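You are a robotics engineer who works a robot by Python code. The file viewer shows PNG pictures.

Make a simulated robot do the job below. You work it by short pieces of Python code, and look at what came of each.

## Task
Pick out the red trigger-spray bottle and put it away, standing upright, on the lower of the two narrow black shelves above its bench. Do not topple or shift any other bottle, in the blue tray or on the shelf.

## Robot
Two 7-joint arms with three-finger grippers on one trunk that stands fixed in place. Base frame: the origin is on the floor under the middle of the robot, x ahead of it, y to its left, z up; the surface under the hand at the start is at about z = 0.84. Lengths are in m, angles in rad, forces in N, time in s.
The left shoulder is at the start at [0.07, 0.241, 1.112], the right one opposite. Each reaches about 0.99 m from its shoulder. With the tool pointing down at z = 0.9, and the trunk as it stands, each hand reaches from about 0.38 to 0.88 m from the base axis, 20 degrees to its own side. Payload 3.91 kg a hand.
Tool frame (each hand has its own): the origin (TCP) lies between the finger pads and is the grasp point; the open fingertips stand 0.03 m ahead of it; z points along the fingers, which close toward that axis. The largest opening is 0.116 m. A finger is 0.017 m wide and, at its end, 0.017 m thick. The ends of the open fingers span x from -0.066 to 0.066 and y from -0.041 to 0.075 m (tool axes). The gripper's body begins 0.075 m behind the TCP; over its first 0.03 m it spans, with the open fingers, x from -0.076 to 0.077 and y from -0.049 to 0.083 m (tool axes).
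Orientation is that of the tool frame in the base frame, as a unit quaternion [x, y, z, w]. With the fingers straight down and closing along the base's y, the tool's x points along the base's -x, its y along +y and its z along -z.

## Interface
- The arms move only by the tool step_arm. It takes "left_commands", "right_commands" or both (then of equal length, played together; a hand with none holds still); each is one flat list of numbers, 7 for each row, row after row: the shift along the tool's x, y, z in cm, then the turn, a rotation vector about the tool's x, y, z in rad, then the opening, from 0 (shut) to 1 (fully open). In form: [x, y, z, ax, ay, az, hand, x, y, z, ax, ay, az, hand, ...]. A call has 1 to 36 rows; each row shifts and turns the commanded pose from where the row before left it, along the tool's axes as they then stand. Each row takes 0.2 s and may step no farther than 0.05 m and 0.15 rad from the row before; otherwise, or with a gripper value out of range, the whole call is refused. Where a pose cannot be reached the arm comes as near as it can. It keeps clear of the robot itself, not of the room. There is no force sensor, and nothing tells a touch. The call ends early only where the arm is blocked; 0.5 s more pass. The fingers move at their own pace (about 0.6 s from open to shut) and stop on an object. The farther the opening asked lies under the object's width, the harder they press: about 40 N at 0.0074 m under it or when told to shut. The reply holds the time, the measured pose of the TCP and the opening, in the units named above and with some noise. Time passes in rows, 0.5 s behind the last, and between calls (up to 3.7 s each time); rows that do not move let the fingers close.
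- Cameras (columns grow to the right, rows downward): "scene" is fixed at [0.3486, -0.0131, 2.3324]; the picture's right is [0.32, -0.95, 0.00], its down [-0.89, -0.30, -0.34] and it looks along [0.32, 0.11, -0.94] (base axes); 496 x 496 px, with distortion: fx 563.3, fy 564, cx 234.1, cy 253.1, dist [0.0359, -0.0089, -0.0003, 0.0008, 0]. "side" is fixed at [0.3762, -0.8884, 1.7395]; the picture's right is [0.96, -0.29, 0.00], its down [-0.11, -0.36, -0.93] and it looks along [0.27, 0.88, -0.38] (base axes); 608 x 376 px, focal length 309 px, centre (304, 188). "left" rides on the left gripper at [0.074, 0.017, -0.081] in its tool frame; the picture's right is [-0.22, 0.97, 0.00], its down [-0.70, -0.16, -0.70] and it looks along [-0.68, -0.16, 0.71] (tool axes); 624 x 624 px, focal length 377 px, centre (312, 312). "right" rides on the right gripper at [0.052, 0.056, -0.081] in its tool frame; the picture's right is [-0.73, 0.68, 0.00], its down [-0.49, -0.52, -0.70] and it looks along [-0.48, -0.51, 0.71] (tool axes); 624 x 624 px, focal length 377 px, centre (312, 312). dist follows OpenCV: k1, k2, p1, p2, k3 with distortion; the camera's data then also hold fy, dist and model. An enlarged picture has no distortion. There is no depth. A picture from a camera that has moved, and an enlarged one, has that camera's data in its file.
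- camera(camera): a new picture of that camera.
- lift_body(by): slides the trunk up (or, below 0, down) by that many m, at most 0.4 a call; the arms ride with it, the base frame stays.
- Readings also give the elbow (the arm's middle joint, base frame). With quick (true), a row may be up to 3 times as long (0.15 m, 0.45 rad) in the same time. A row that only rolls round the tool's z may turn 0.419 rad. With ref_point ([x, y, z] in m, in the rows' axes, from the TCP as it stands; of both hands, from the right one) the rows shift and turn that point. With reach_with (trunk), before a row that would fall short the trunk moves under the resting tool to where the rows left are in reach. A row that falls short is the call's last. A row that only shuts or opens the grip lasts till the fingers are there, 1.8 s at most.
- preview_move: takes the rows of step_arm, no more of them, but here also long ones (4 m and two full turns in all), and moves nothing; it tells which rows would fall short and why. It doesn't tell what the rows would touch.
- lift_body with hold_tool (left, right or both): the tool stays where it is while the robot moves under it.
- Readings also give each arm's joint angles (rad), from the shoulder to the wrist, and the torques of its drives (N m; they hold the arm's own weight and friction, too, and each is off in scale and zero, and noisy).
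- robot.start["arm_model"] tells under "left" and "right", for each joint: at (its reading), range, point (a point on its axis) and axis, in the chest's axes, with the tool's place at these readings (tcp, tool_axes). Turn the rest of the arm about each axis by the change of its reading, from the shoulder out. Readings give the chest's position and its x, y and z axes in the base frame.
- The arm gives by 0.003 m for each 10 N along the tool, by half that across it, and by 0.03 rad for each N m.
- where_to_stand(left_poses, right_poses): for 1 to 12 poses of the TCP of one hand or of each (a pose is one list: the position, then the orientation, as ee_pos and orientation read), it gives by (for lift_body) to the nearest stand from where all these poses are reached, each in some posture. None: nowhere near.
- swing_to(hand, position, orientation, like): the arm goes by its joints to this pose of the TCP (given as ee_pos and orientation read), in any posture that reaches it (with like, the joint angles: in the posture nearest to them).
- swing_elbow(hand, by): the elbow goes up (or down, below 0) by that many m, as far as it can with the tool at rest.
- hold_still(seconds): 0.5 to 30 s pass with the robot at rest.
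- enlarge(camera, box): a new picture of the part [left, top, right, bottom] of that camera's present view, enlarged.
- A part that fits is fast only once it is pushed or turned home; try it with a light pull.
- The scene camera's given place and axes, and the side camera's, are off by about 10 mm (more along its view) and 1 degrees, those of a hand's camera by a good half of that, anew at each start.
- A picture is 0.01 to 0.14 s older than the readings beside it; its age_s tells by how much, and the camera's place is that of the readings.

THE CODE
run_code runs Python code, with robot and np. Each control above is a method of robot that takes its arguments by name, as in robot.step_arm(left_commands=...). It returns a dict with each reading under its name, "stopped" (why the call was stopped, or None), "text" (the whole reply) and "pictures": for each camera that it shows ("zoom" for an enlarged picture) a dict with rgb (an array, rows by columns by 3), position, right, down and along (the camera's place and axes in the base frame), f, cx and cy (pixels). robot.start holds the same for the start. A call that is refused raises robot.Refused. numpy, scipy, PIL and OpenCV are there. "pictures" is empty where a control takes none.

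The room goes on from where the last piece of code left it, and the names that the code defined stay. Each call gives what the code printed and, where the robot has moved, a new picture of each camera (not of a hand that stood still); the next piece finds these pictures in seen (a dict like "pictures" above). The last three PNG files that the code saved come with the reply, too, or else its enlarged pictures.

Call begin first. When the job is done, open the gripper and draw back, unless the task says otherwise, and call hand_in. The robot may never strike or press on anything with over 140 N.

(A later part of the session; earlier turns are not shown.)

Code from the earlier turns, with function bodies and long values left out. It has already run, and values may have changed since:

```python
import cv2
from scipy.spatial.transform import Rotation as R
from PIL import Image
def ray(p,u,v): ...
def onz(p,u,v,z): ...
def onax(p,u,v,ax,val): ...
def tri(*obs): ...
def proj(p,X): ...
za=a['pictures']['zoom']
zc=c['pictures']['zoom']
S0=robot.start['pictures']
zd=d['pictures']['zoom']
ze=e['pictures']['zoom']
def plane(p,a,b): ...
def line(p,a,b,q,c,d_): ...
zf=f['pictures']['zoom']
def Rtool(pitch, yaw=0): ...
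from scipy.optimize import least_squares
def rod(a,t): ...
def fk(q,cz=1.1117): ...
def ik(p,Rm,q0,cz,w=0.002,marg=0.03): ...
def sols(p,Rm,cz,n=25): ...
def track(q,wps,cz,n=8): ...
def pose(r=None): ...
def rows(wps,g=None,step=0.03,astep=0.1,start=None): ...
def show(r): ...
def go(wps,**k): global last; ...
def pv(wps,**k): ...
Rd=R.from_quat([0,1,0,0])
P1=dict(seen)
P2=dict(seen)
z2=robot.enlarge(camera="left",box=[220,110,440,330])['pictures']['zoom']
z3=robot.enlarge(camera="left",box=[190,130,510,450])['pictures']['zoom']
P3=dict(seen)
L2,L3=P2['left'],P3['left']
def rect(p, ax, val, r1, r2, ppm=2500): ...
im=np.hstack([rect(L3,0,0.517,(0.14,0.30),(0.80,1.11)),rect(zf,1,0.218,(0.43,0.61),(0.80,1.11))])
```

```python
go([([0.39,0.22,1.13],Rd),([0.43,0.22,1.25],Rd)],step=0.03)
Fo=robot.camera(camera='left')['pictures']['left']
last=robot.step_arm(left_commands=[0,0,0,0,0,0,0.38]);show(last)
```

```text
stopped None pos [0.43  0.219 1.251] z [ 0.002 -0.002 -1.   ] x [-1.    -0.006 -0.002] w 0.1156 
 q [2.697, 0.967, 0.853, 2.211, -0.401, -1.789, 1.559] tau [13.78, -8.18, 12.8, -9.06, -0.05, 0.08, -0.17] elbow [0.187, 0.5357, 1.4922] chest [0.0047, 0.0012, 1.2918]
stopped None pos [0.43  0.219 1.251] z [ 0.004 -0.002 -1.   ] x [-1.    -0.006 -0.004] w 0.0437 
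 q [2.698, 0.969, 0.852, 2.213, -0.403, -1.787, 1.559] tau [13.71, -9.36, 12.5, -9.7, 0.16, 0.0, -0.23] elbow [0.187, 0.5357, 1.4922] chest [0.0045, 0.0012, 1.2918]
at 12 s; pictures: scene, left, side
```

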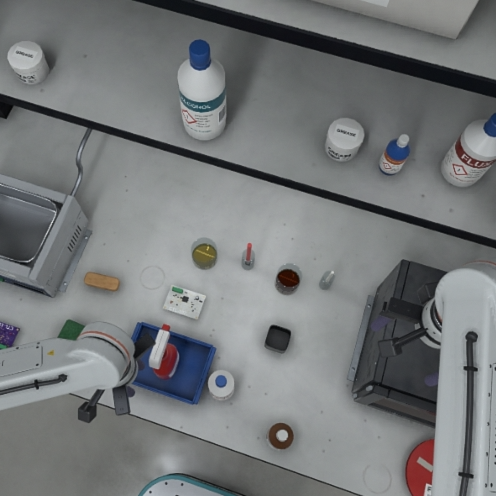

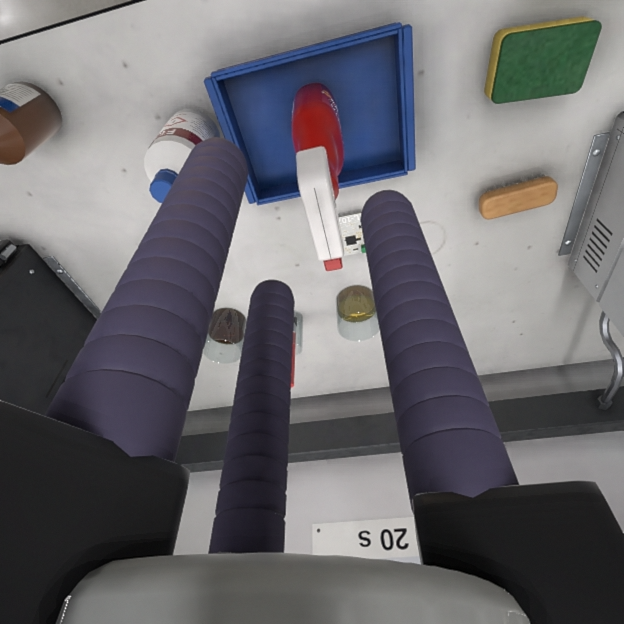

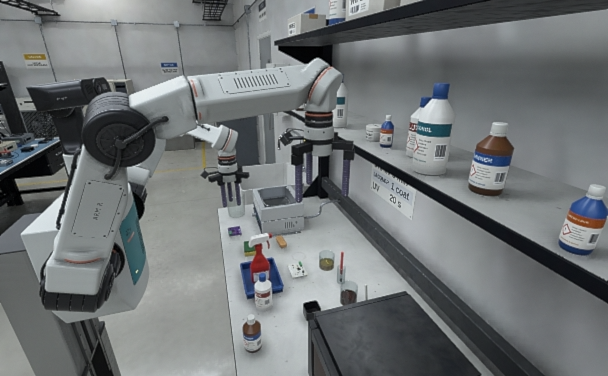

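```python
Fc=seen['left']
def intool(p,r,u,v,z):
    P,Rr=pose(r);o,d=ray(p,u,v);o=Rr.inv().apply(o-P);d=Rr.inv().apply(d);return o+d*(z-o[2])/d[2]
for uv in [(510,198),(254,358),(83,68),(388,217),(272,300),(217,169)]:
    X=intool(Fc,last,*uv,0.0215);print(uv,X*1000,np.hypot(*X[:2])*1000,np.degrees(np.arctan2(X[1],X[0])))
g=robot.enlarge(camera="side",box=[185,120,275,220])
```

```text
(510, 198) [10.402 62.797 21.5  ] 63.653024062987576 80.59478534665325
(254, 358) [-43.48  -34.408  21.5  ] 55.44717873490126 -141.64361196170947
(83, 68) [ 66.83  -38.084  21.5  ] 76.91983609672032 -29.677503010176775
(388, 217) [12.083 27.513 21.5  ] 30.049521530346436 66.29123830554715
(272, 300) [-12.818 -16.903  21.5  ] 21.213844940491025 -127.17392384275294
(217, 169) [ 37.57  -17.236  21.5  ] 41.33448261961659 -24.64408614707005
at 12 s; pictures: 047_zoom.png
```

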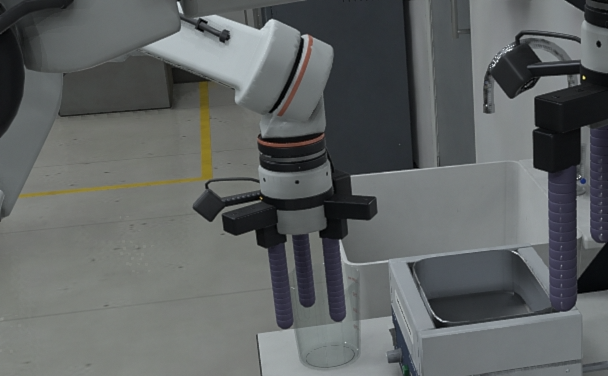

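```python
def fmask(im):
    im=cv2.GaussianBlur(im,(3,3),0).astype(int);r,g_,b_=im[...,0],im[...,1],im[...,2]
    m=((b_-g_>7)&(r-g_>-1)&(b_>r+2)&(b_<150)&(b_-r<45)&(r-g_<20)).astype('u1')
    m=cv2.morphologyEx(m,cv2.MORPH_OPEN,np.ones((5,5)));m=cv2.morphologyEx(m,cv2.MORPH_CLOSE,np.ones((7,7)))
    return m
def bpts(im,vmax):
    m=fmask(im);cs,_=cv2.findContours(m,cv2.RETR_EXTERNAL,cv2.CHAIN_APPROX_NONE)
    pts=np.vstack([c[:,0] for c in cs if cv2.contourArea(c)>3000])
    k=(pts[:,0]>3)&(pts[:,0]<620)&(pts[:,1]<np.where((pts[:,0]>200)&(pts[:,0]<300)&(pts[:,1]>330),520,vmax))
    return pts[k][::3].astype(float)
Pn,Rn=pose(last)
C0=Rn.inv().apply(Fc['position']-Pn);CR0=R.from_matrix(Rn.inv().as_matrix()@np.c_[Fc['right'],Fc['down'],Fc['along']])
print(C0*1000,CR0.as_matrix().T)
bo=bpts(Fo['rgb'],400);bc=bpts(Fc['rgb'],390)
def fres(x,rad,sets):
    o=C0+x[:3];Rm=(CR0*R.from_rotvec(x[3:6])).as_matrix();out=[]
    for pts,w in sets:
        d=np.c_[(pts-311.5)/377.1,np.ones(len(pts))]@Rm.T;d/=np.linalg.norm(d,axis=1)[:,None]
        best=None
        for a in (90,210,330):
            c=np.array([np.cos(np.radians(a)),np.sin(np.radians(a)),0])*(w/2+0.0085)
            wv=o-c;bz=d[:,2];t=(wv[2]-bz*(d@wv))/(1-bz**2);t=np.minimum(t,0.03-rad)
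            Q=c+np.outer(t,[0,0,1])-o;s=(Q*d).sum(1);dist=np.linalg.norm(Q-d*s[:,None],axis=1)
            e=(dist-rad)/s*377
            best=e if best is None else np.where(abs(e)<abs(best),e,best)
        out.append(best)
    return np.concatenate(out)
FS=[(bo,0.1156),(bc,0.0437)]
s=least_squares(lambda x:fres(x,x[6],FS),[-0.008,0.002,-0.002,0,0,0,0.0085],loss='soft_l1',x_scale=[1e-3]*3+[1e-2]*3+[1e-3])
print(s.x[:3]*1000,np.degrees(s.x[3:6]),s.x[6],np.median(abs(s.fun)),np.percentile(abs(s.fun),90))
xf=s.x.copy()
ims=[]
for p,pts in ((Fo,bo),(Fc,bc)):
    im=p['rgb'].copy()
    for u,v in pts: cv2.circle(im,(int(u),int(v)),1,(0,255,0),-1)
    ims.append(im)
Image.fromarray(np.hstack(ims)).save('f.png')
```

```text
[ 75.17   18.192 -80.538] [[-0.223  0.975 -0.001]
 [-0.697 -0.16  -0.699]
 [-0.682 -0.155  0.715]]
[-9.254  2.56  -2.047] [-0.2    0.192  0.066] 0.008125118200134923 0.5430524627903688 1.3567625933422387
at 12 s; pictures: f.png
```

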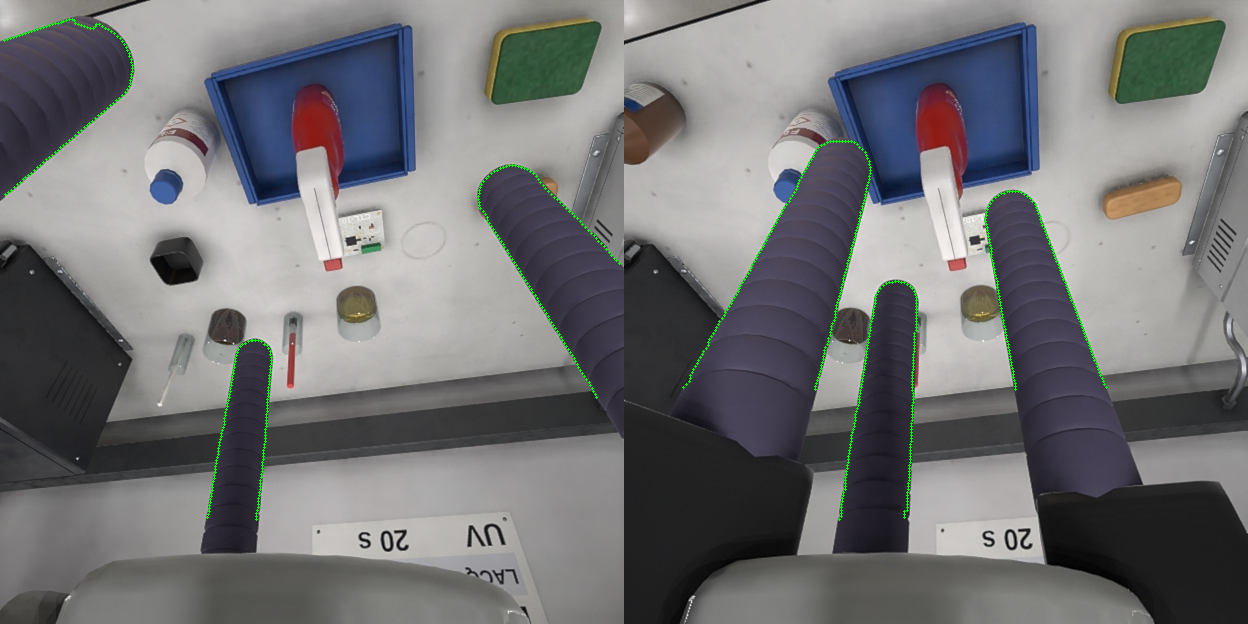

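```python
Ctrue=C0+xf[:3];CRtrue=CR0*R.from_rotvec(xf[3:6])
Cn=np.array([0.074,0.017,-0.081])
Ps,Rs=pose(robot.start);p=S0['left']
print(Rs.inv().apply(p['position']-Ps)*1000, (Rs.inv().as_matrix()@np.c_[p['right'],p['down'],p['along']]).T)
def cor(p):
    q=dict(p);Rc=R.from_matrix(np.c_[p['right'],p['down'],p['along']]);Rt=Rc*CR0.inv()
    q['position']=p['position']+Rt.apply(Ctrue-Cn);M=(Rt*CRtrue).as_matrix()
    q['right'],q['down'],q['along']=M.T;return q
R0=Rtool(0)
qn=np.array(last['left_joint angles'])
tgt=np.array([0.63,0.27,1.36])
qt,e=ik(tgt,R0.as_matrix(),np.array([2.7,1.1,0.5,2.3,-0.3,1.1,1.7]),1.29,w=0.001);print(qt,e)
for s_ in np.linspace(0,1,9):
    P,M,pts=fk(qn*(1-s_)+qt*s_,1.29);print(P,M[:,2],pts[5])
```

```text
[ 74.634  16.851 -81.6  ] [[-0.221  0.975 -0.   ]
 [-0.697 -0.158 -0.7  ]
 [-0.683 -0.155  0.714]]
[ 2.788  1.076  0.461  2.379 -0.134  1.15   1.601] 1.8610306409144852e-06
[0.424 0.22  1.251] [ 0.011 -0.002 -1.   ] [0.422 0.22  1.476]
[0.42  0.155 1.248] [-0.011 -0.321 -0.947] [0.422 0.227 1.462]
[0.433 0.1   1.266] [ 0.047 -0.594 -0.803] [0.422 0.234 1.447]
[0.462 0.066 1.297] [ 0.182 -0.778 -0.601] [0.421 0.241 1.432]
[0.503 0.057 1.331] [ 0.375 -0.845 -0.382] [0.419 0.247 1.417]
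[0.55  0.077 1.361] [ 0.594 -0.783 -0.185] [0.416 0.253 1.403]
[0.593 0.124 1.378] [ 0.798 -0.601 -0.044] [0.413 0.259 1.388]
[0.622 0.191 1.378] [ 0.945 -0.326  0.019] [0.409 0.265 1.374]
[0.63 0.27 1.36] [ 1. -0.  0.] [0.405 0.27  1.36 ]
at 12 s; pictures: none, as the robot has not moved
```

```python
try:
    last=robot.swing_to(hand='left',position=[float(x) for x in tgt],orientation=[float(x) for x in R0.as_quat()],like=[float(x) for x in qt]);show(last)
    last=robot.step_arm(left_commands=[0,0,0,0,0,0,1.0]);show(last)
except robot.Refused as ex: print(ex)
```

```text
stopped None pos [0.63  0.269 1.361] z [1.    0.    0.003] x [-0.003  0.003  1.   ] w 0.0437 
 q [2.766, 1.115, 0.501, 2.395, -0.138, 1.171, 1.555] tau [14.22, -11.38, 14.46, -6.94, -1.17, 0.12, -0.2] elbow [0.1583, 0.5654, 1.4466] chest [0.0046, 0.0014, 1.2919]
stopped None pos [0.629 0.269 1.361] z [ 1.    -0.    -0.001] x [0.001 0.006 1.   ] w 0.1161 
 q [2.77, 1.117, 0.501, 2.395, -0.129, 1.168, 1.552] tau [13.36, -11.53, 14.42, -7.32, -1.33, 0.08, -0.13] elbow [0.1606, 0.5644, 1.4445] chest [0.0046, 0.0015, 1.2919]
at 21 s; pictures: scene, left, side
```

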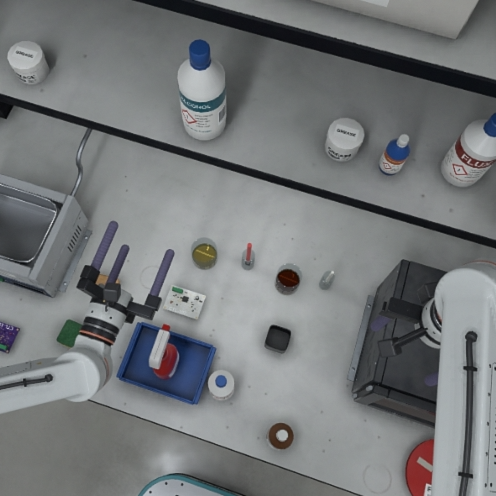

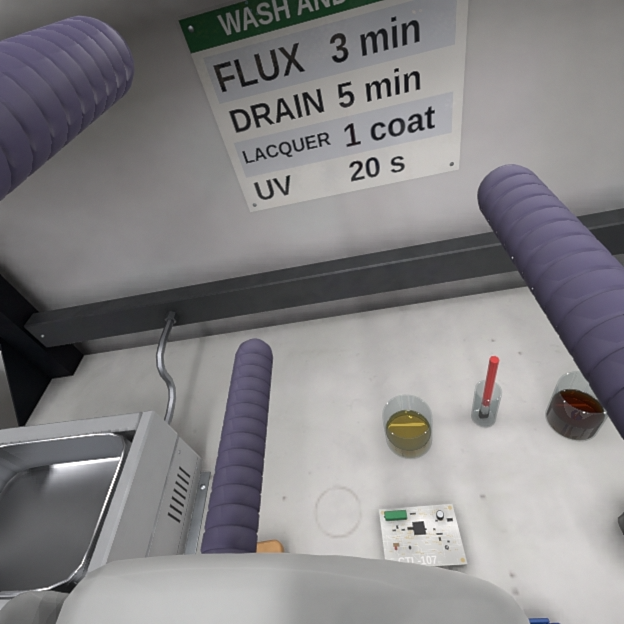

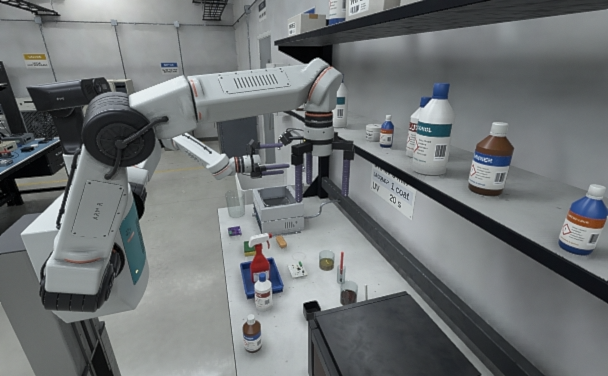

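```python
P4=dict(seen)
print('pcb chip',tri((cor(z2),388,452),(cor(z3),355,471),(cor(S0['left']),311,82),(cor(P1['left']),311,55)),tri((cor(z3),355,471),(cor(P4['left']),419,528),(cor(S0['left']),311,82)))
print('stick',tri((cor(L2),297,414),(cor(L3),296,548),(cor(S0['left']),252,238),(cor(P1['left']),262,184),(cor(P4['left']),494,360)))
pv([([0.66,0.35,1.48],R0),([0.66,0.35,1.68],R0),([0.86,0.35,1.68],R0)])
pv([([0.60,0.23,1.18],R0),([0.52,0.215,1.10],R0),([0.52,0.215,0.99],R0)])
go([([0.66,0.35,1.48],R0),([0.68,0.35,1.62],R0)],step=0.025)
```

```text
pcb chip (array([0.696, 0.231, 0.848]), [0.0009, 0.0008, 0.0014, 0.0016]) (array([0.701, 0.231, 0.844]), [0.0005, 0.0046, 0.0043])
stick (array([0.851, 0.101, 0.99 ]), [0.0009, 0.0015, 0.0021, 0.0025, 0.0048])
every row is in reach
every row is in reach
stopped None pos [0.68  0.349 1.619] z [ 1.    -0.003 -0.   ] x [-0.    -0.006  1.   ] w 0.1161 
 q [2.705, 1.11, 1.059, 1.836, 0.754, 0.93, 0.766] tau [15.16, -12.4, 14.76, -8.3, -0.99, -0.58, -0.13] elbow [0.168, 0.5611, 1.4557] chest [0.0039, 0.0008, 1.2915]
at 24 s; pictures: scene, left, side
```

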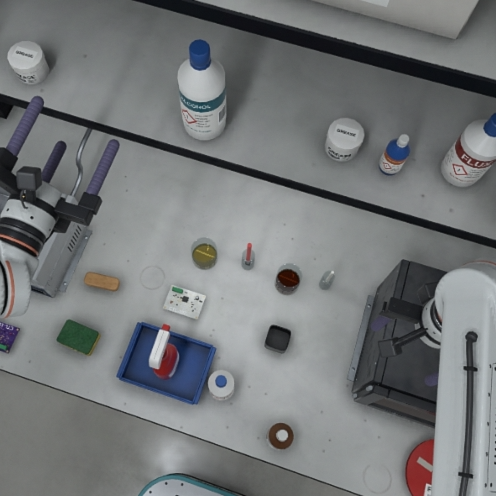

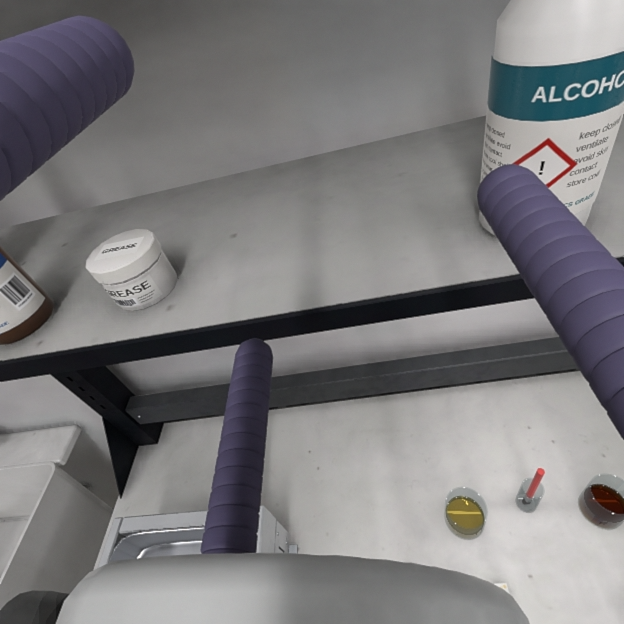

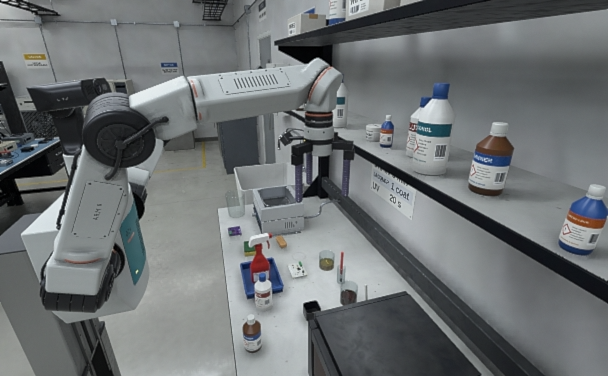

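```python
P5=dict(seen)
go([([0.71,0.44,1.69],R0)],step=0.025)
L6=robot.camera(camera='left')['pictures']['left']
go([([0.71,0.29,1.69],R0)],step=0.025)
L7=robot.camera(camera='left')['pictures']['left']
Image.fromarray(np.hstack([L6['rgb'],L7['rgb']])).save('v.png')
```

```text
stopped None pos [0.709 0.443 1.691] z [1.    0.001 0.   ] x [ 0.    -0.004  1.   ] w 0.1161 
 q [2.691, 1.058, 1.091, 1.478, 1.133, 0.805, 0.372] tau [15.34, -15.43, 14.86, -7.19, -0.68, -0.91, -0.17] elbow [0.1763, 0.5506, 1.4729] chest [0.0041, 0.0018, 1.2915]
stopped None pos [0.71  0.287 1.689] z [1.    0.003 0.003] x [-0.003  0.003  1.   ] w 0.1161 
 q [2.691, 0.853, 1.093, 1.611, 0.864, 0.939, 0.777] tau [16.1, -9.3, 14.15, -9.88, -0.87, -0.69, -0.19] elbow [0.1977, 0.5012, 1.5231] chest [0.0047, 0.0016, 1.292]
at 27 s; pictures: scene, left, side, v.png
```

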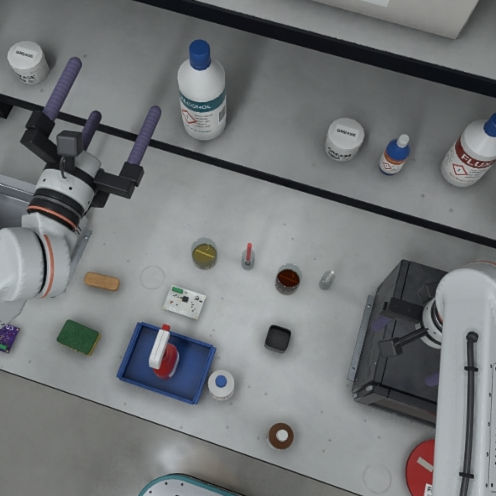

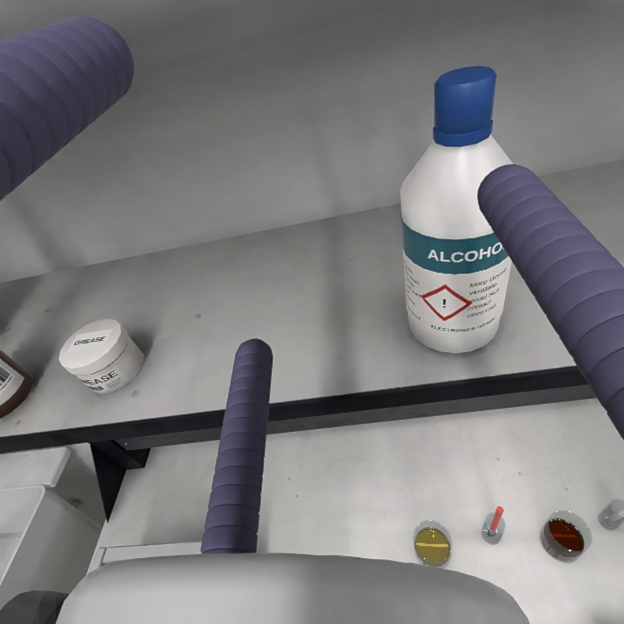

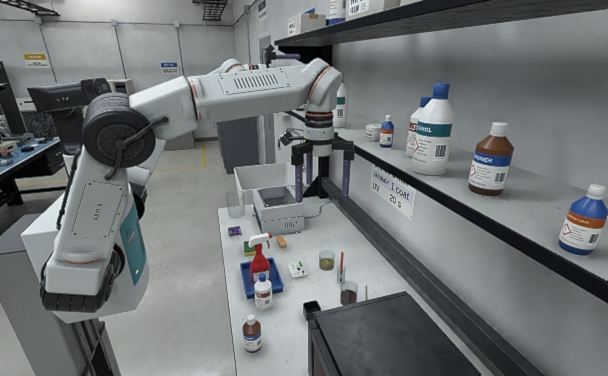

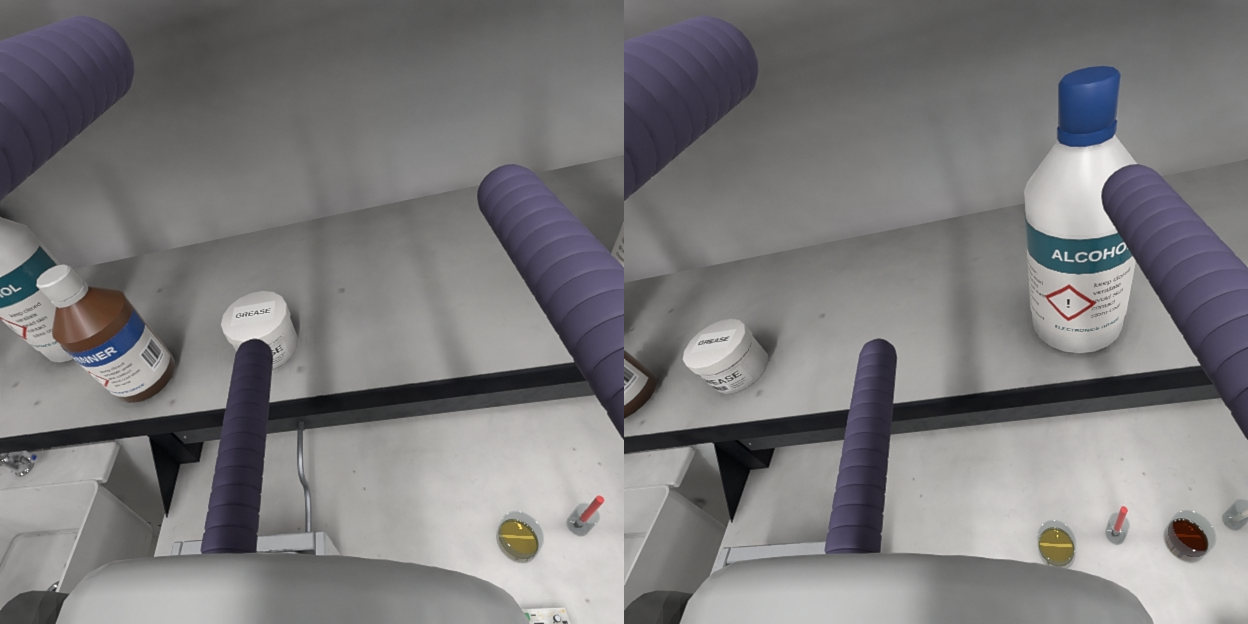

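```python
L5=P5['left'];L1=P1['left'];L0=S0['left'];L4=P4['left'];SC=S0['scene']
OBS={
'spot':[('h',L5,233,236),('h',L6,341,290),('h',L7,170,316),('s',zd,162,107)],
'excl':[('h',L5,542,167),('h',L7,444,303),('h',L1,329,480),('s',zd,357,221)],
'grease':[('h',L5,119,247),('h',L6,253,313),('h',L7,90,340),('s',zd,48,104)],
'stick':[('h',L2,297,413),('h',L3,296,547),('h',L0,252,237),('h',L1,262,183),('h',L4,494,360),('h',L5,540,471),('h',L6,600,499),('h',L7,499,510),('s',SC,250,245),('h',Fc,291,385)],
'chip':[('h',z2,388,452),('h',z3,355,471),('h',L0,311,82),('h',L1,311,55),('h',L4,419,528),('s',za,264,29),('d',zf,513,227)],
'scr1':[('h',L0,288,412),('h',L1,291,339),('h',L4,451,164),('h',Fc,319,531)],
'scr2':[('h',L0,477,390),('h',L1,451,317),('h',L4,254,205),('h',Fc,505,518)],
'lineb':[('h',z2,294,384),('h',L3,342,509),('s',za,166,213),('d',zf,252,50)],
'linef':[('h',z2,338,563),('h',L3,363,553),('s',za,197,127),('d',zf,341,31)],
'hb1':[('h',z2,243,274),('h',z3,236,556)],'hb2':[('h',z2,319,260),('h',z3,322,544)],
'tfl':[('h',z2,568,269),('h',z3,533,358),('s',za,118,101)],
'tnl':[('h',L2,417,70),('h',L3,475,156),('s',za,51,268)],
'tnr':[('h',L2,212,122),('h',L3,175,221),('s',za,303,354)],
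'wcap':[('h',L2,172,236),('h',L3,109,403),('s',za,375,282),('d',zf,311,259)],
'alccap':[('h',L7,468,76),('s',zd,380,90),('d',ze,322,59)],
}
names=list(OBS)
def adj(kind,p,x):
    q=dict(p);Rc=R.from_matrix(np.c_[p['right'],p['down'],p['along']])
    if kind=='h':
        Rt=Rc*CR0.inv();q['position']=p['position']+Rt.apply(C0+x[:3]-Cn);M=(Rc*R.from_rotvec(x[3:6])).as_matrix()
    else:
        k=6 if kind=='s' else 12
        q['position']=p['position']+x[k:k+3];M=(Rc*R.from_rotvec(x[k+3:k+6])).as_matrix()
    q['right'],q['down'],q['along']=M.T;return q
def projf(p,X):
    d=np.array(X)-p['position']; z=d@p['along']; x=d@p['right']/z; y=d@p['down']/z
    if p.get('dist') is not None:
        k1,k2,p1,p2,k3=p['dist'];r2=x*x+y*y;s=1+k1*r2+k2*r2*r2
        x,y=x*s+2*p1*x*y+p2*(r2+2*x*x),y*s+p1*(r2+2*y*y)+2*p2*x*y
    return np.array([p['cx']+p['f']*x,p['cy']+p.get('fy',p['f'])*y])
def bres(x):
    out=[]
    for i,n in enumerate(names):
        X=x[19+3*i:22+3*i]
        for k,p,u,v in OBS[n]:
            out+=list((projf(adj(k,p,x),X)-[u+.5,v+.5])/p['f']/0.003)
    out+=list(x[:3]/0.007)+list(x[3:6]/0.012)+list(x[6:9]/0.012)+list(x[9:12]/0.017)+list(x[12:15]/0.012)+list(x[15:18]/0.017)
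    return np.r_[out,fres(x,x[18]*0.001,FS)*0.12]
x0=np.r_[xf[:6],np.zeros(12),8.1,np.concatenate([tri(*[(cor(p) if k=='h' else p,u,v) for k,p,u,v in OBS[n]])[0] for n in names])]
s=least_squares(bres,x0,loss='soft_l1',x_scale='jac',max_nfev=30);XB=s.x
print('hand',XB[:3]*1000,np.degrees(XB[3:6]),'scene',XB[6:9]*1000,np.degrees(XB[9:12]),'side',XB[12:15]*1000,np.degrees(XB[15:18]))
for i,n in enumerate(names):
    X=XB[19+3*i:22+3*i];print(n,(X*1000).round(1),[round(float(np.linalg.norm(projf(adj(k,p,XB),X)-[u+.5,v+.5])/p['f']*1000),1) for k,p,u,v in OBS[n]])
H=lambda p:adj('h',p,XB);Sx=lambda p:adj('s',p,XB);Dx=lambda p:adj('d',p,XB)
print('lower top edge',line(Sx(zd),(0,179),(496,326),Dx(ze),(92,197),(421,376)))
print('upper bottom edge',line(Sx(SC),(137,0),(496,98),Dx(zc),(141,78),(520,0)))
```

```text
hand [-8.839  2.612 -2.031] [-0.508  0.221 -0.009] scene [1.677 0.262 4.167] [ 0.153  0.399 -0.194] side [-0.526 -7.855 -2.041] [-0.327  0.142  0.017]
spot [ 911.5  449.5 1502.1] [4.4, 1.5, 74.1, 0.8]
excl [ 817.8  215.9 1560.2] [3.9, 3.2, 3.3, 0.7]
grease [ 852.3  520.3 1547.2] [2.4, 1.0, 1.9, 0.8]
stick [852.  101.1 991.2] [2.3, 1.0, 2.2, 2.7, 1.2, 1.6, 3.6, 1.8, 1.2, 0.6]
chip [700.6 230.7 847.1] [1.3, 0.6, 3.4, 1.8, 0.9, 0.8, 1.3]
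scr1 [1149.3   84.  1121.9] [1.8, 0.9, 1.5, 1.0]
scr2 [1160.4  422.5 1117.4] [3.4, 3.5, 1.8, 1.5]
lineb [ 497.1  214.9 1063.8] [0.2, 0.1, 1.0, 1.1]
linef [ 564.2  215.4 1065.9] [1.0, 0.4, 1.4, 1.1]
hb1 [ 483.9  203.8 1023.9] [0.7, 0.4]
hb2 [ 485.1  225.7 1022.7] [0.2, 0.1]
tfl [597.5 325.  869.5] [1.2, 0.8, 1.0]
tnl [448.6 326.6 863.1] [0.7, 0.5, 0.4]
tnr [448.1 105.6 866.2] [0.9, 0.5, 1.0]
wcap [507.4  60.1 983.7] [1.7, 1.7, 1.1, 1.9]
alccap [ 850.5  199.6 1690.3] [0.1, 0.1, 0.6]
lower top edge [array([ 0.795, -0.2  ,  1.498]), array([0.795, 0.1  , 1.497]), array([0.794, 0.4  , 1.496])]
upper bottom edge [array([ 0.792, -0.2  ,  1.816]), array([0.793, 0.1  , 1.816]), array([0.794, 0.4  , 1.815])]
at 27 s; pictures: none, as the robot has not moved
```

```python
def edge(p,us,v0,v1):
    g=cv2.cvtColor(p['rgb'],cv2.COLOR_RGB2GRAY).astype(float);out=[]
    for u in us:
        a=int(v0+(v1-v0)*u/624);c=g[a-12:a+12,u-1:u+2].mean(1);dd=abs(np.diff(c));i=int(np.argmax(dd));lo=max(i-1,0);w=dd[lo:i+2]
        out.append((u+.5,a-12+1+(np.arange(lo,lo+len(w))*w).sum()/w.sum()))
    return out
E=[(L5,edge(L5,[30,100,180,320,400,480],362,256)),(L7,edge(L7,[30,100,180,320,400,520],437,360)),(L6,edge(L6,[30,100,180,320,400,520],437,357)),(L1,edge(L1,[30,100,180,320,400,520],429,347))]
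def eres(x):
    out=[]
    for p,pts in E:
        for u,v in pts:
            X=onz(H(p),u,v,x[1]);out.append((X[0]-x[0])*1000)
    return out
s=least_squares(eres,[0.79,1.5]);print(s.x,s.fun.round(1))
print(proj(H(L7),XB[19:22]))
print('base of alcohol',onz(H(L7),458,353,1.5),onz(H(L1),315,408,1.5),onz(Sx(zd),388,266,1.5))
for z in (0.835,0.84,0.845): print(z,onz(H(z3),268,166,z),onz(H(z2),280,37,z),onz(H(L3),400,69,z),onz(H(L2),212,42,z))
im=np.hstack([rect(H(p),2,1.5,(0.15,0.60),(0.74,1.05),ppm=900) for p in (L5,L6,L7)])
Image.fromarray(im).save('r.png')
im=np.hstack([rect(H(L3),0,0.523,(0.14,0.30),(0.80,1.11)),rect(Dx(zf),1,0.215,(0.43,0.61),(0.80,1.11))])
Image.fromarray(im).save('r2.png')
```

```text
[0.796 1.497] [ 0.4  0.3  0.5  0.7  0.8  0.5 -0.7 -0.4 -0.4  0.1  0.2  0.4 -1.1 -0.8 -0.5  0.4  0.4  0.7  0.3  0.  -0.2 -0.1 -0.8 -0.9]
[198.4 316.6]
base of alcohol [0.82  0.204 1.5  ] [0.819 0.206 1.5  ] [0.819 0.191 1.5  ]
0.835 [0.487 0.217 0.835] [0.485 0.217 0.835] [0.392 0.284 0.835] [0.384 0.127 0.835]
0.84 [0.484 0.218 0.84 ] [0.483 0.218 0.84 ] [0.391 0.283 0.84 ] [0.383 0.128 0.84 ]
0.845 [0.481 0.218 0.845] [0.481 0.218 0.845] [0.39  0.282 0.845] [0.383 0.129 0.845]
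at 27 s; pictures: r.png, r2.png
```

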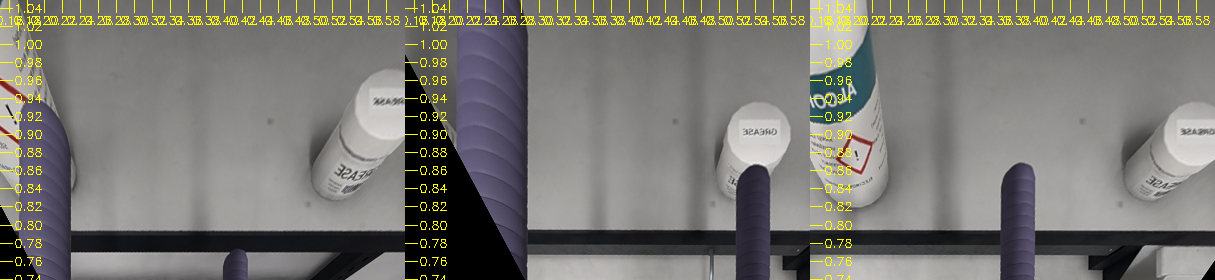

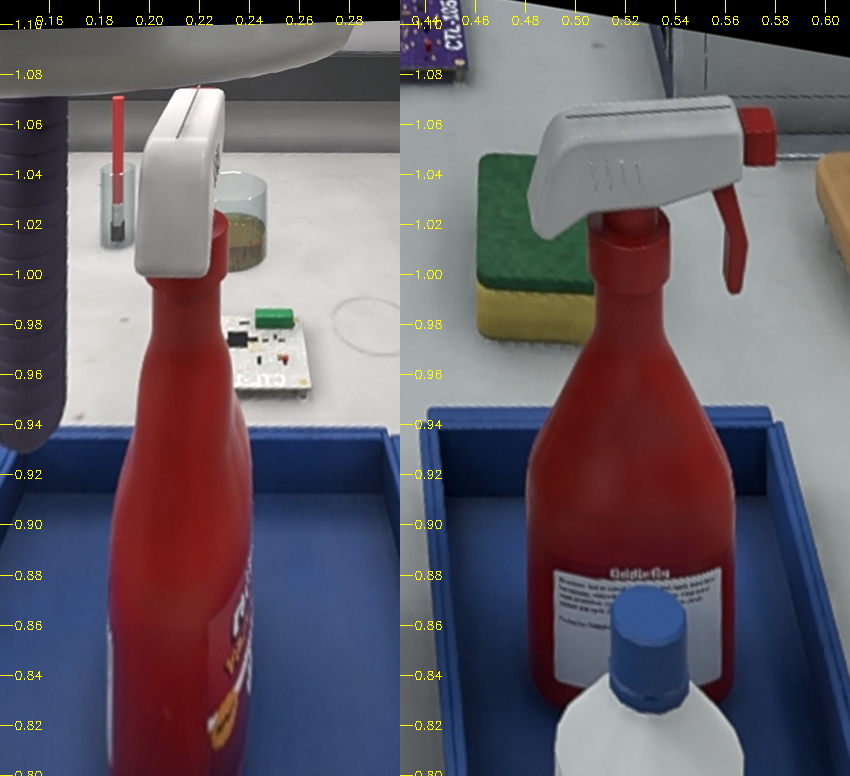

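```python
pv([([0.67,0.29,1.6],R0),([0.65,0.26,1.32],R0),([0.585,0.226,1.19],R0)],step=0.03)
go([([0.67,0.29,1.6],R0),([0.65,0.26,1.32],R0),([0.585,0.226,1.19],R0)],step=0.03)
pv([([0.56,0.226,1.15],R0),([0.535,0.226,1.11],R0),([0.524,0.226,1.07],R0),([0.522,0.224,0.988],R0)],step=0.015)
```

```text
every row is in reach
stopped None pos [0.586 0.225 1.19 ] z [1.    0.001 0.003] x [-0.003  0.001  1.   ] w 0.1161 
 q [2.032, 1.114, 0.735, 2.498, -0.805, 1.634, 1.499] tau [14.34, -5.55, 12.95, -0.46, -1.56, 0.04, -0.19] elbow [0.2452, 0.5616, 1.3537] chest [0.0035, 0.0009, 1.2929]
every row is in reach
at 31 s; pictures: scene, left, side
```

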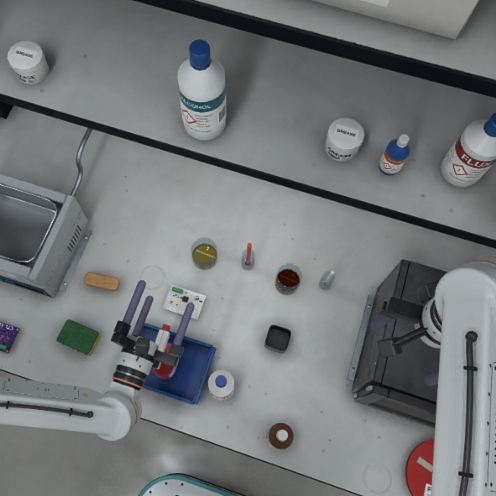

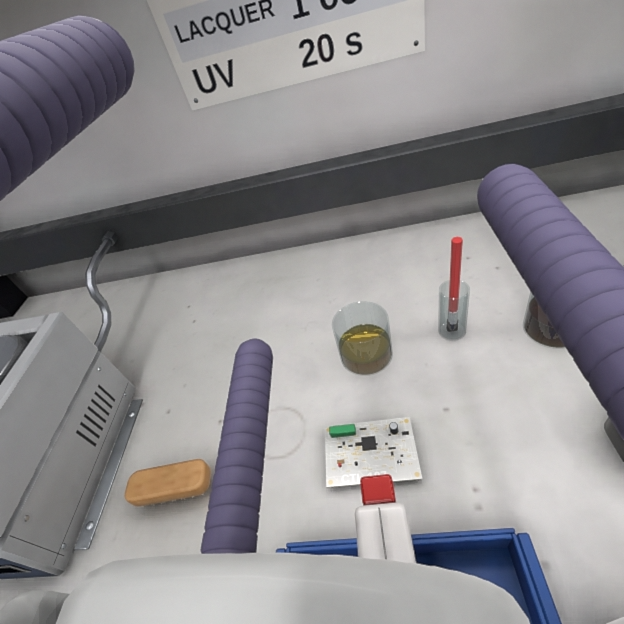

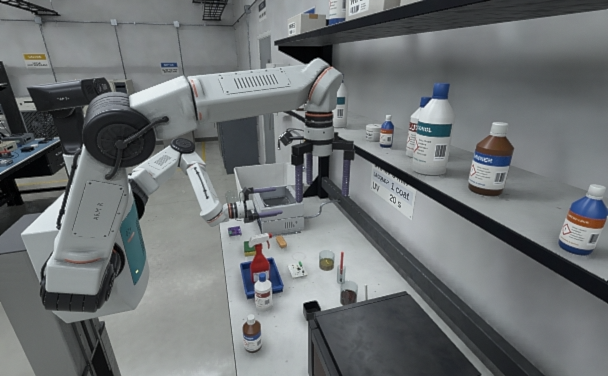

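```python
L8=seen['left']
print(proj(H(L8),[0.5642,0.2154,1.0659]),onz(H(L8),380,508,1.0659))
go([([0.56,0.226,1.15],R0),([0.535,0.226,1.11],R0),([0.527,0.226,1.085],R0)],step=0.012)
print(proj(H(seen['left']),[0.5642,0.2154,1.0659]))
g=robot.enlarge(camera="side",box=[185,205,305,300])
```

```text
[378.5 507.6] [0.564 0.215 1.066]
stopped None pos [0.526 0.227 1.086] z [ 1.    -0.001 -0.008] x [ 0.008 -0.001  1.   ] w 0.1161 
 q [1.752, 1.049, 0.611, 2.492, -1.251, 1.915, 1.48] tau [14.51, -2.78, 11.01, 2.88, -1.3, -0.03, -0.14] elbow [0.2732, 0.5502, 1.3038] chest [0.0032, 0.001, 1.2929]
[378.5 507.6]
at 34 s; pictures: scene, left, side, 065_zoom.png
```

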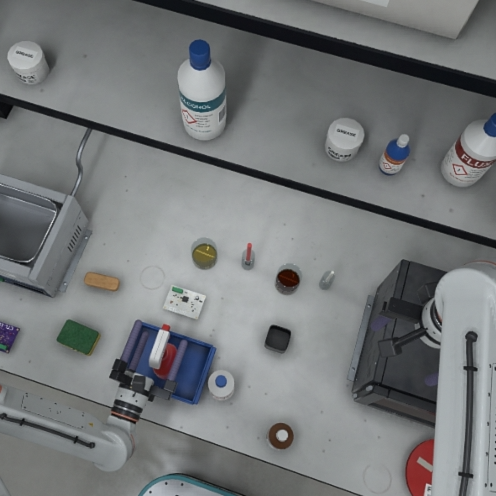

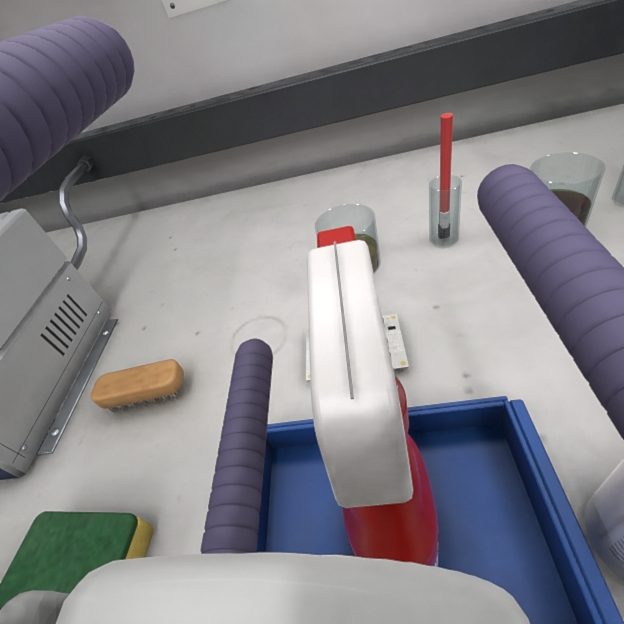

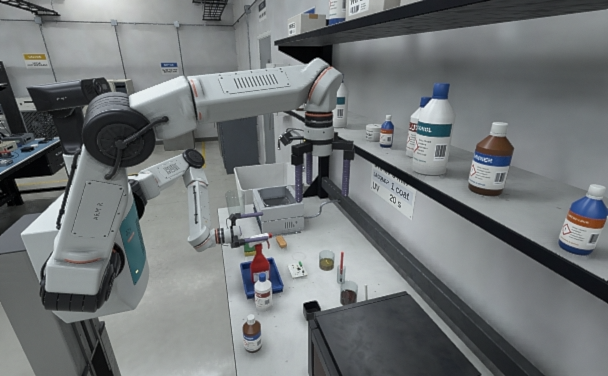

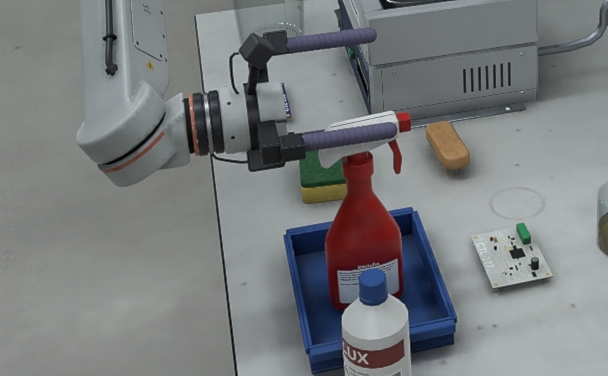

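```python
L9=seen['left']
print(tri((H(L9),336,245),(H(L8),380,508),(H(z2),338,563)),tri((H(L9),352,399),(H(z2),294,384),(H(L3),342,509)))
go([([0.524,0.226,1.06],R0),([0.522,0.2245,0.988],R0)],step=0.01)
g=robot.enlarge(camera="side",box=[200,220,302,305])
g2=robot.enlarge(camera="scene",box=[100,310,220,430])
```

```text
(array([0.564, 0.215, 1.066]), [0.0005, 0.0004, 0.0002]) (array([0.497, 0.215, 1.064]), [0.0002, 0.0001, 0.0002])
stopped None pos [0.523 0.224 0.989] z [1.    0.001 0.003] x [-0.003  0.004  1.   ] w 0.1161 
 q [1.492, 0.895, 0.621, 2.279, -1.461, 2.08, 1.529] tau [15.57, -0.26, 9.86, 3.79, -1.25, 0.04, -0.2] elbow [0.3133, 0.5169, 1.247] chest [0.0033, 0.0009, 1.2929]
at 36 s; pictures: scene, left, side, 068_zoom.png, 069_zoom.png
```

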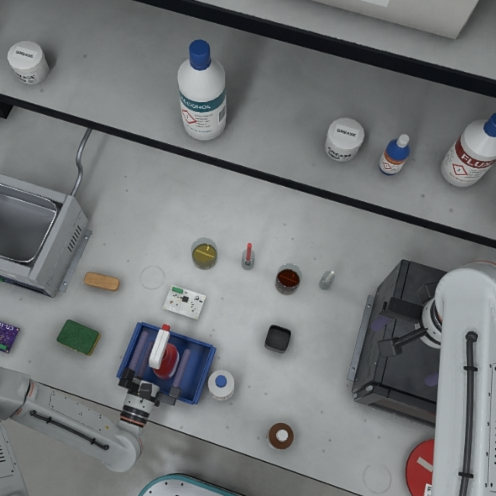

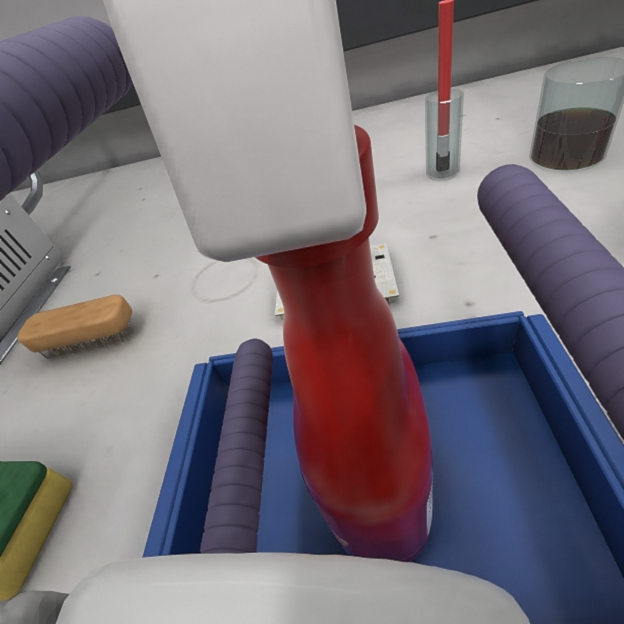

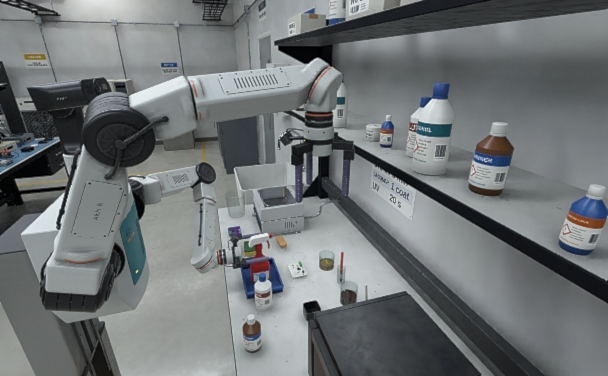

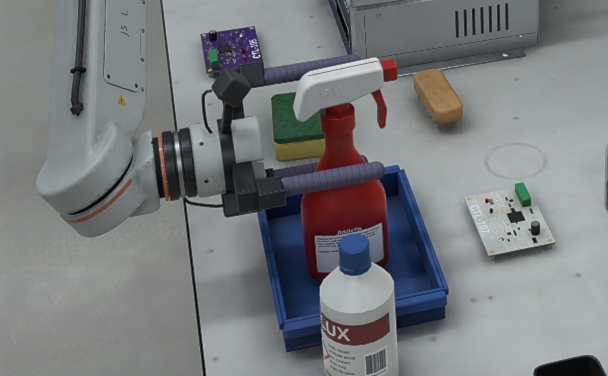

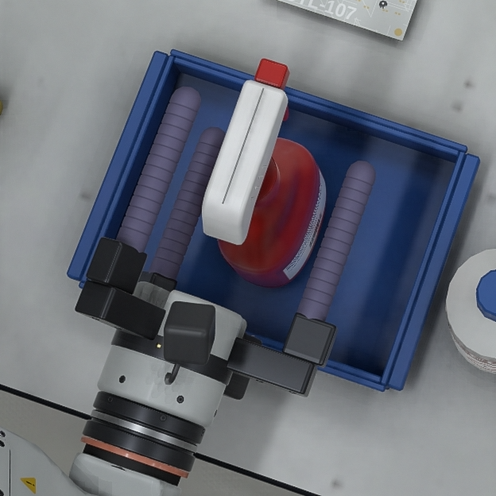

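```python
PG=dict(seen);LG=seen['left'];zg=g['pictures']['zoom'];zg2=g2['pictures']['zoom']
cmd=[]
for o in (0.85,0.7,0.6,0.52,0.46): cmd+=[0,0,0,0,0,0,o]
last=robot.step_arm(left_commands=cmd);show(last)
g=robot.enlarge(camera="side",box=[200,220,302,305])
```

```text
stopped None pos [0.523 0.226 0.989] z [ 1.    -0.001  0.008] x [-0.008  0.007  1.   ] w 0.0532 
 q [1.489, 0.894, 0.621, 2.274, -1.466, 2.082, 1.532] tau [15.02, -0.92, 9.66, 3.26, -1.4, 0.03, -0.19] elbow [0.3103, 0.5166, 1.2463] chest [0.0032, 0.0008, 1.2929]
at 39 s; pictures: scene, left, side, 072_zoom.png
```

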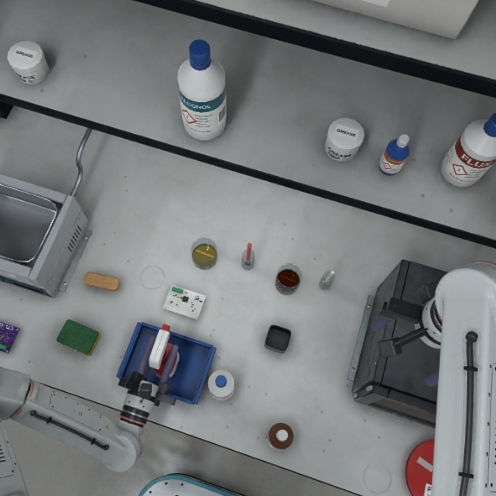

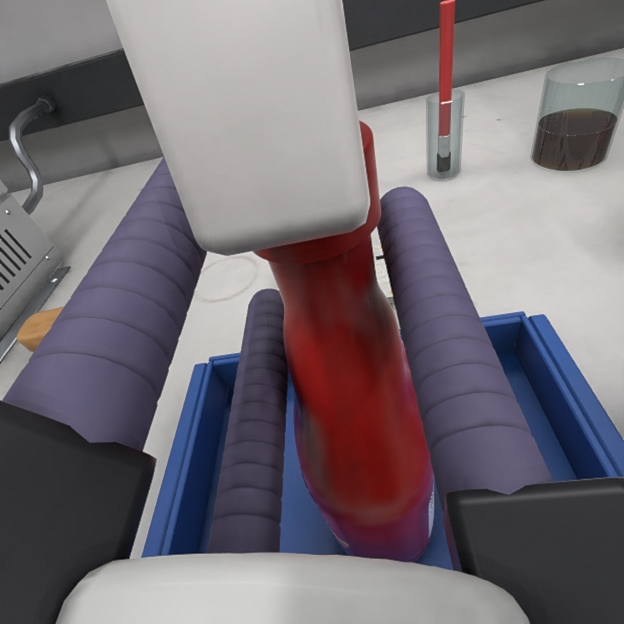

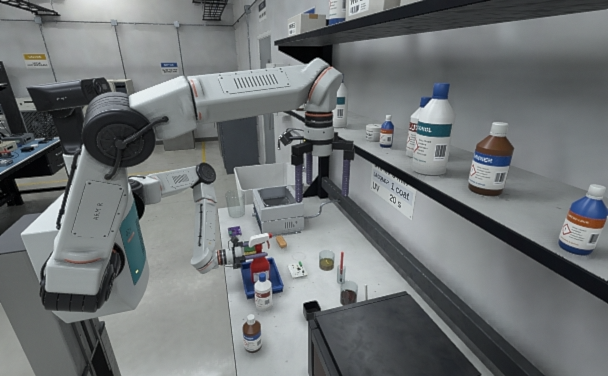

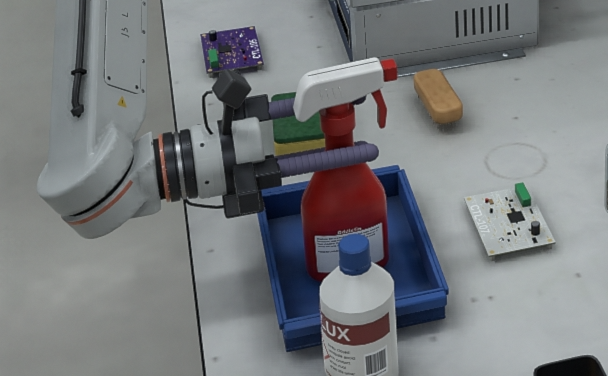

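```python
cmd=[]
for o in (0.42,0.38,0.34,0.28,0.2,0.2): cmd+=[0,0,0,0,0,0,o]
last=robot.step_arm(left_commands=cmd);show(last);GR=0.2
g=robot.enlarge(camera="side",box=[200,220,302,305])
g2=robot.enlarge(camera="scene",box=[100,310,220,430])
```

```text
stopped None pos [0.523 0.225 0.988] z [1.    0.    0.008] x [-0.008  0.     1.   ] w 0.0468 
 q [1.491, 0.894, 0.62, 2.274, -1.468, 2.084, 1.527] tau [14.97, -0.59, 9.6, 3.8, -1.33, 0.02, 0.01] elbow [0.3127, 0.5156, 1.2448] chest [0.0033, 0.0009, 1.2929]
at 41 s; pictures: scene, left, side, 075_zoom.png, 076_zoom.png
```

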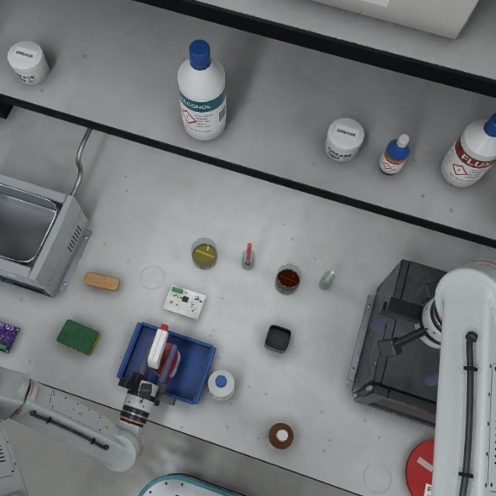

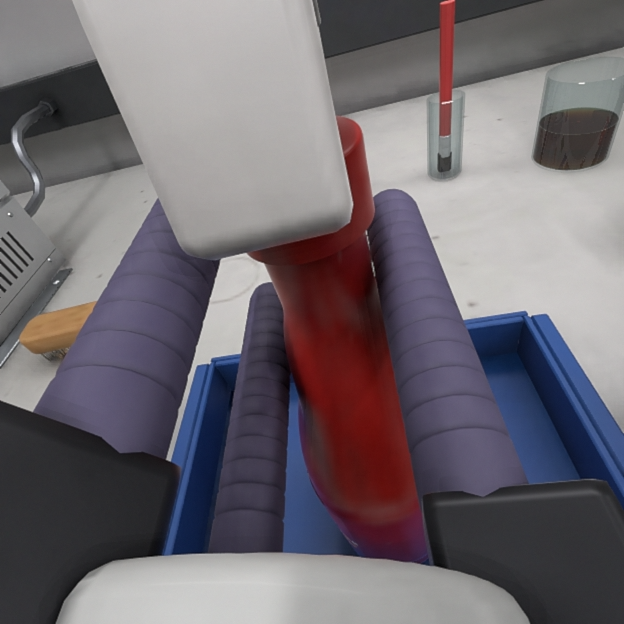

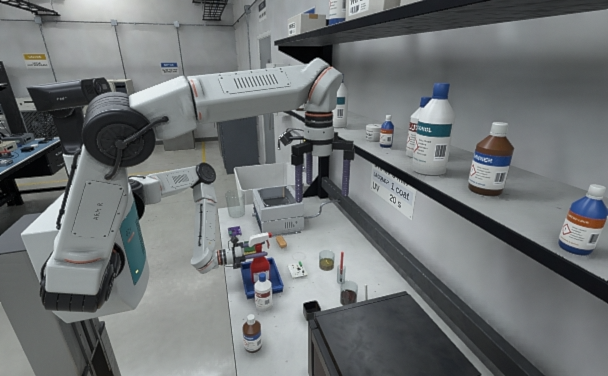

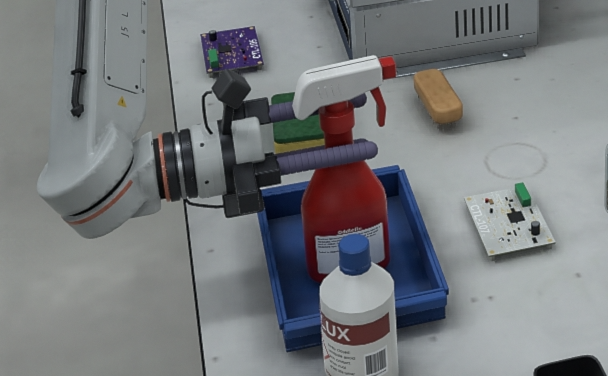

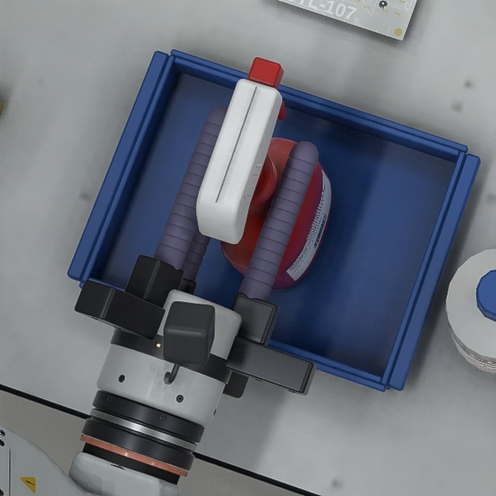

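```python
LH=seen['left'];pg=pose()[0].copy();zh2=g2['pictures']['zoom'];zh=g['pictures']['zoom']
go([([0.523,0.225,1.01],R0),([0.526,0.225,1.055],R0)],step=0.007)
g=robot.enlarge(camera="side",box=[200,210,302,295])
```

```text
stopped None pos [0.527 0.226 1.056] z [ 1.     0.    -0.001] x [0.001 0.    1.   ] w 0.0463 
 q [1.669, 0.988, 0.609, 2.424, -1.33, 1.981, 1.497] tau [16.28, -1.6, 13.21, 3.54, -2.77, 0.01, -0.05] elbow [0.2911, 0.5416, 1.289] chest [0.0035, 0.0011, 1.2929]
at 44 s; pictures: scene, left, side, 079_zoom.png
```

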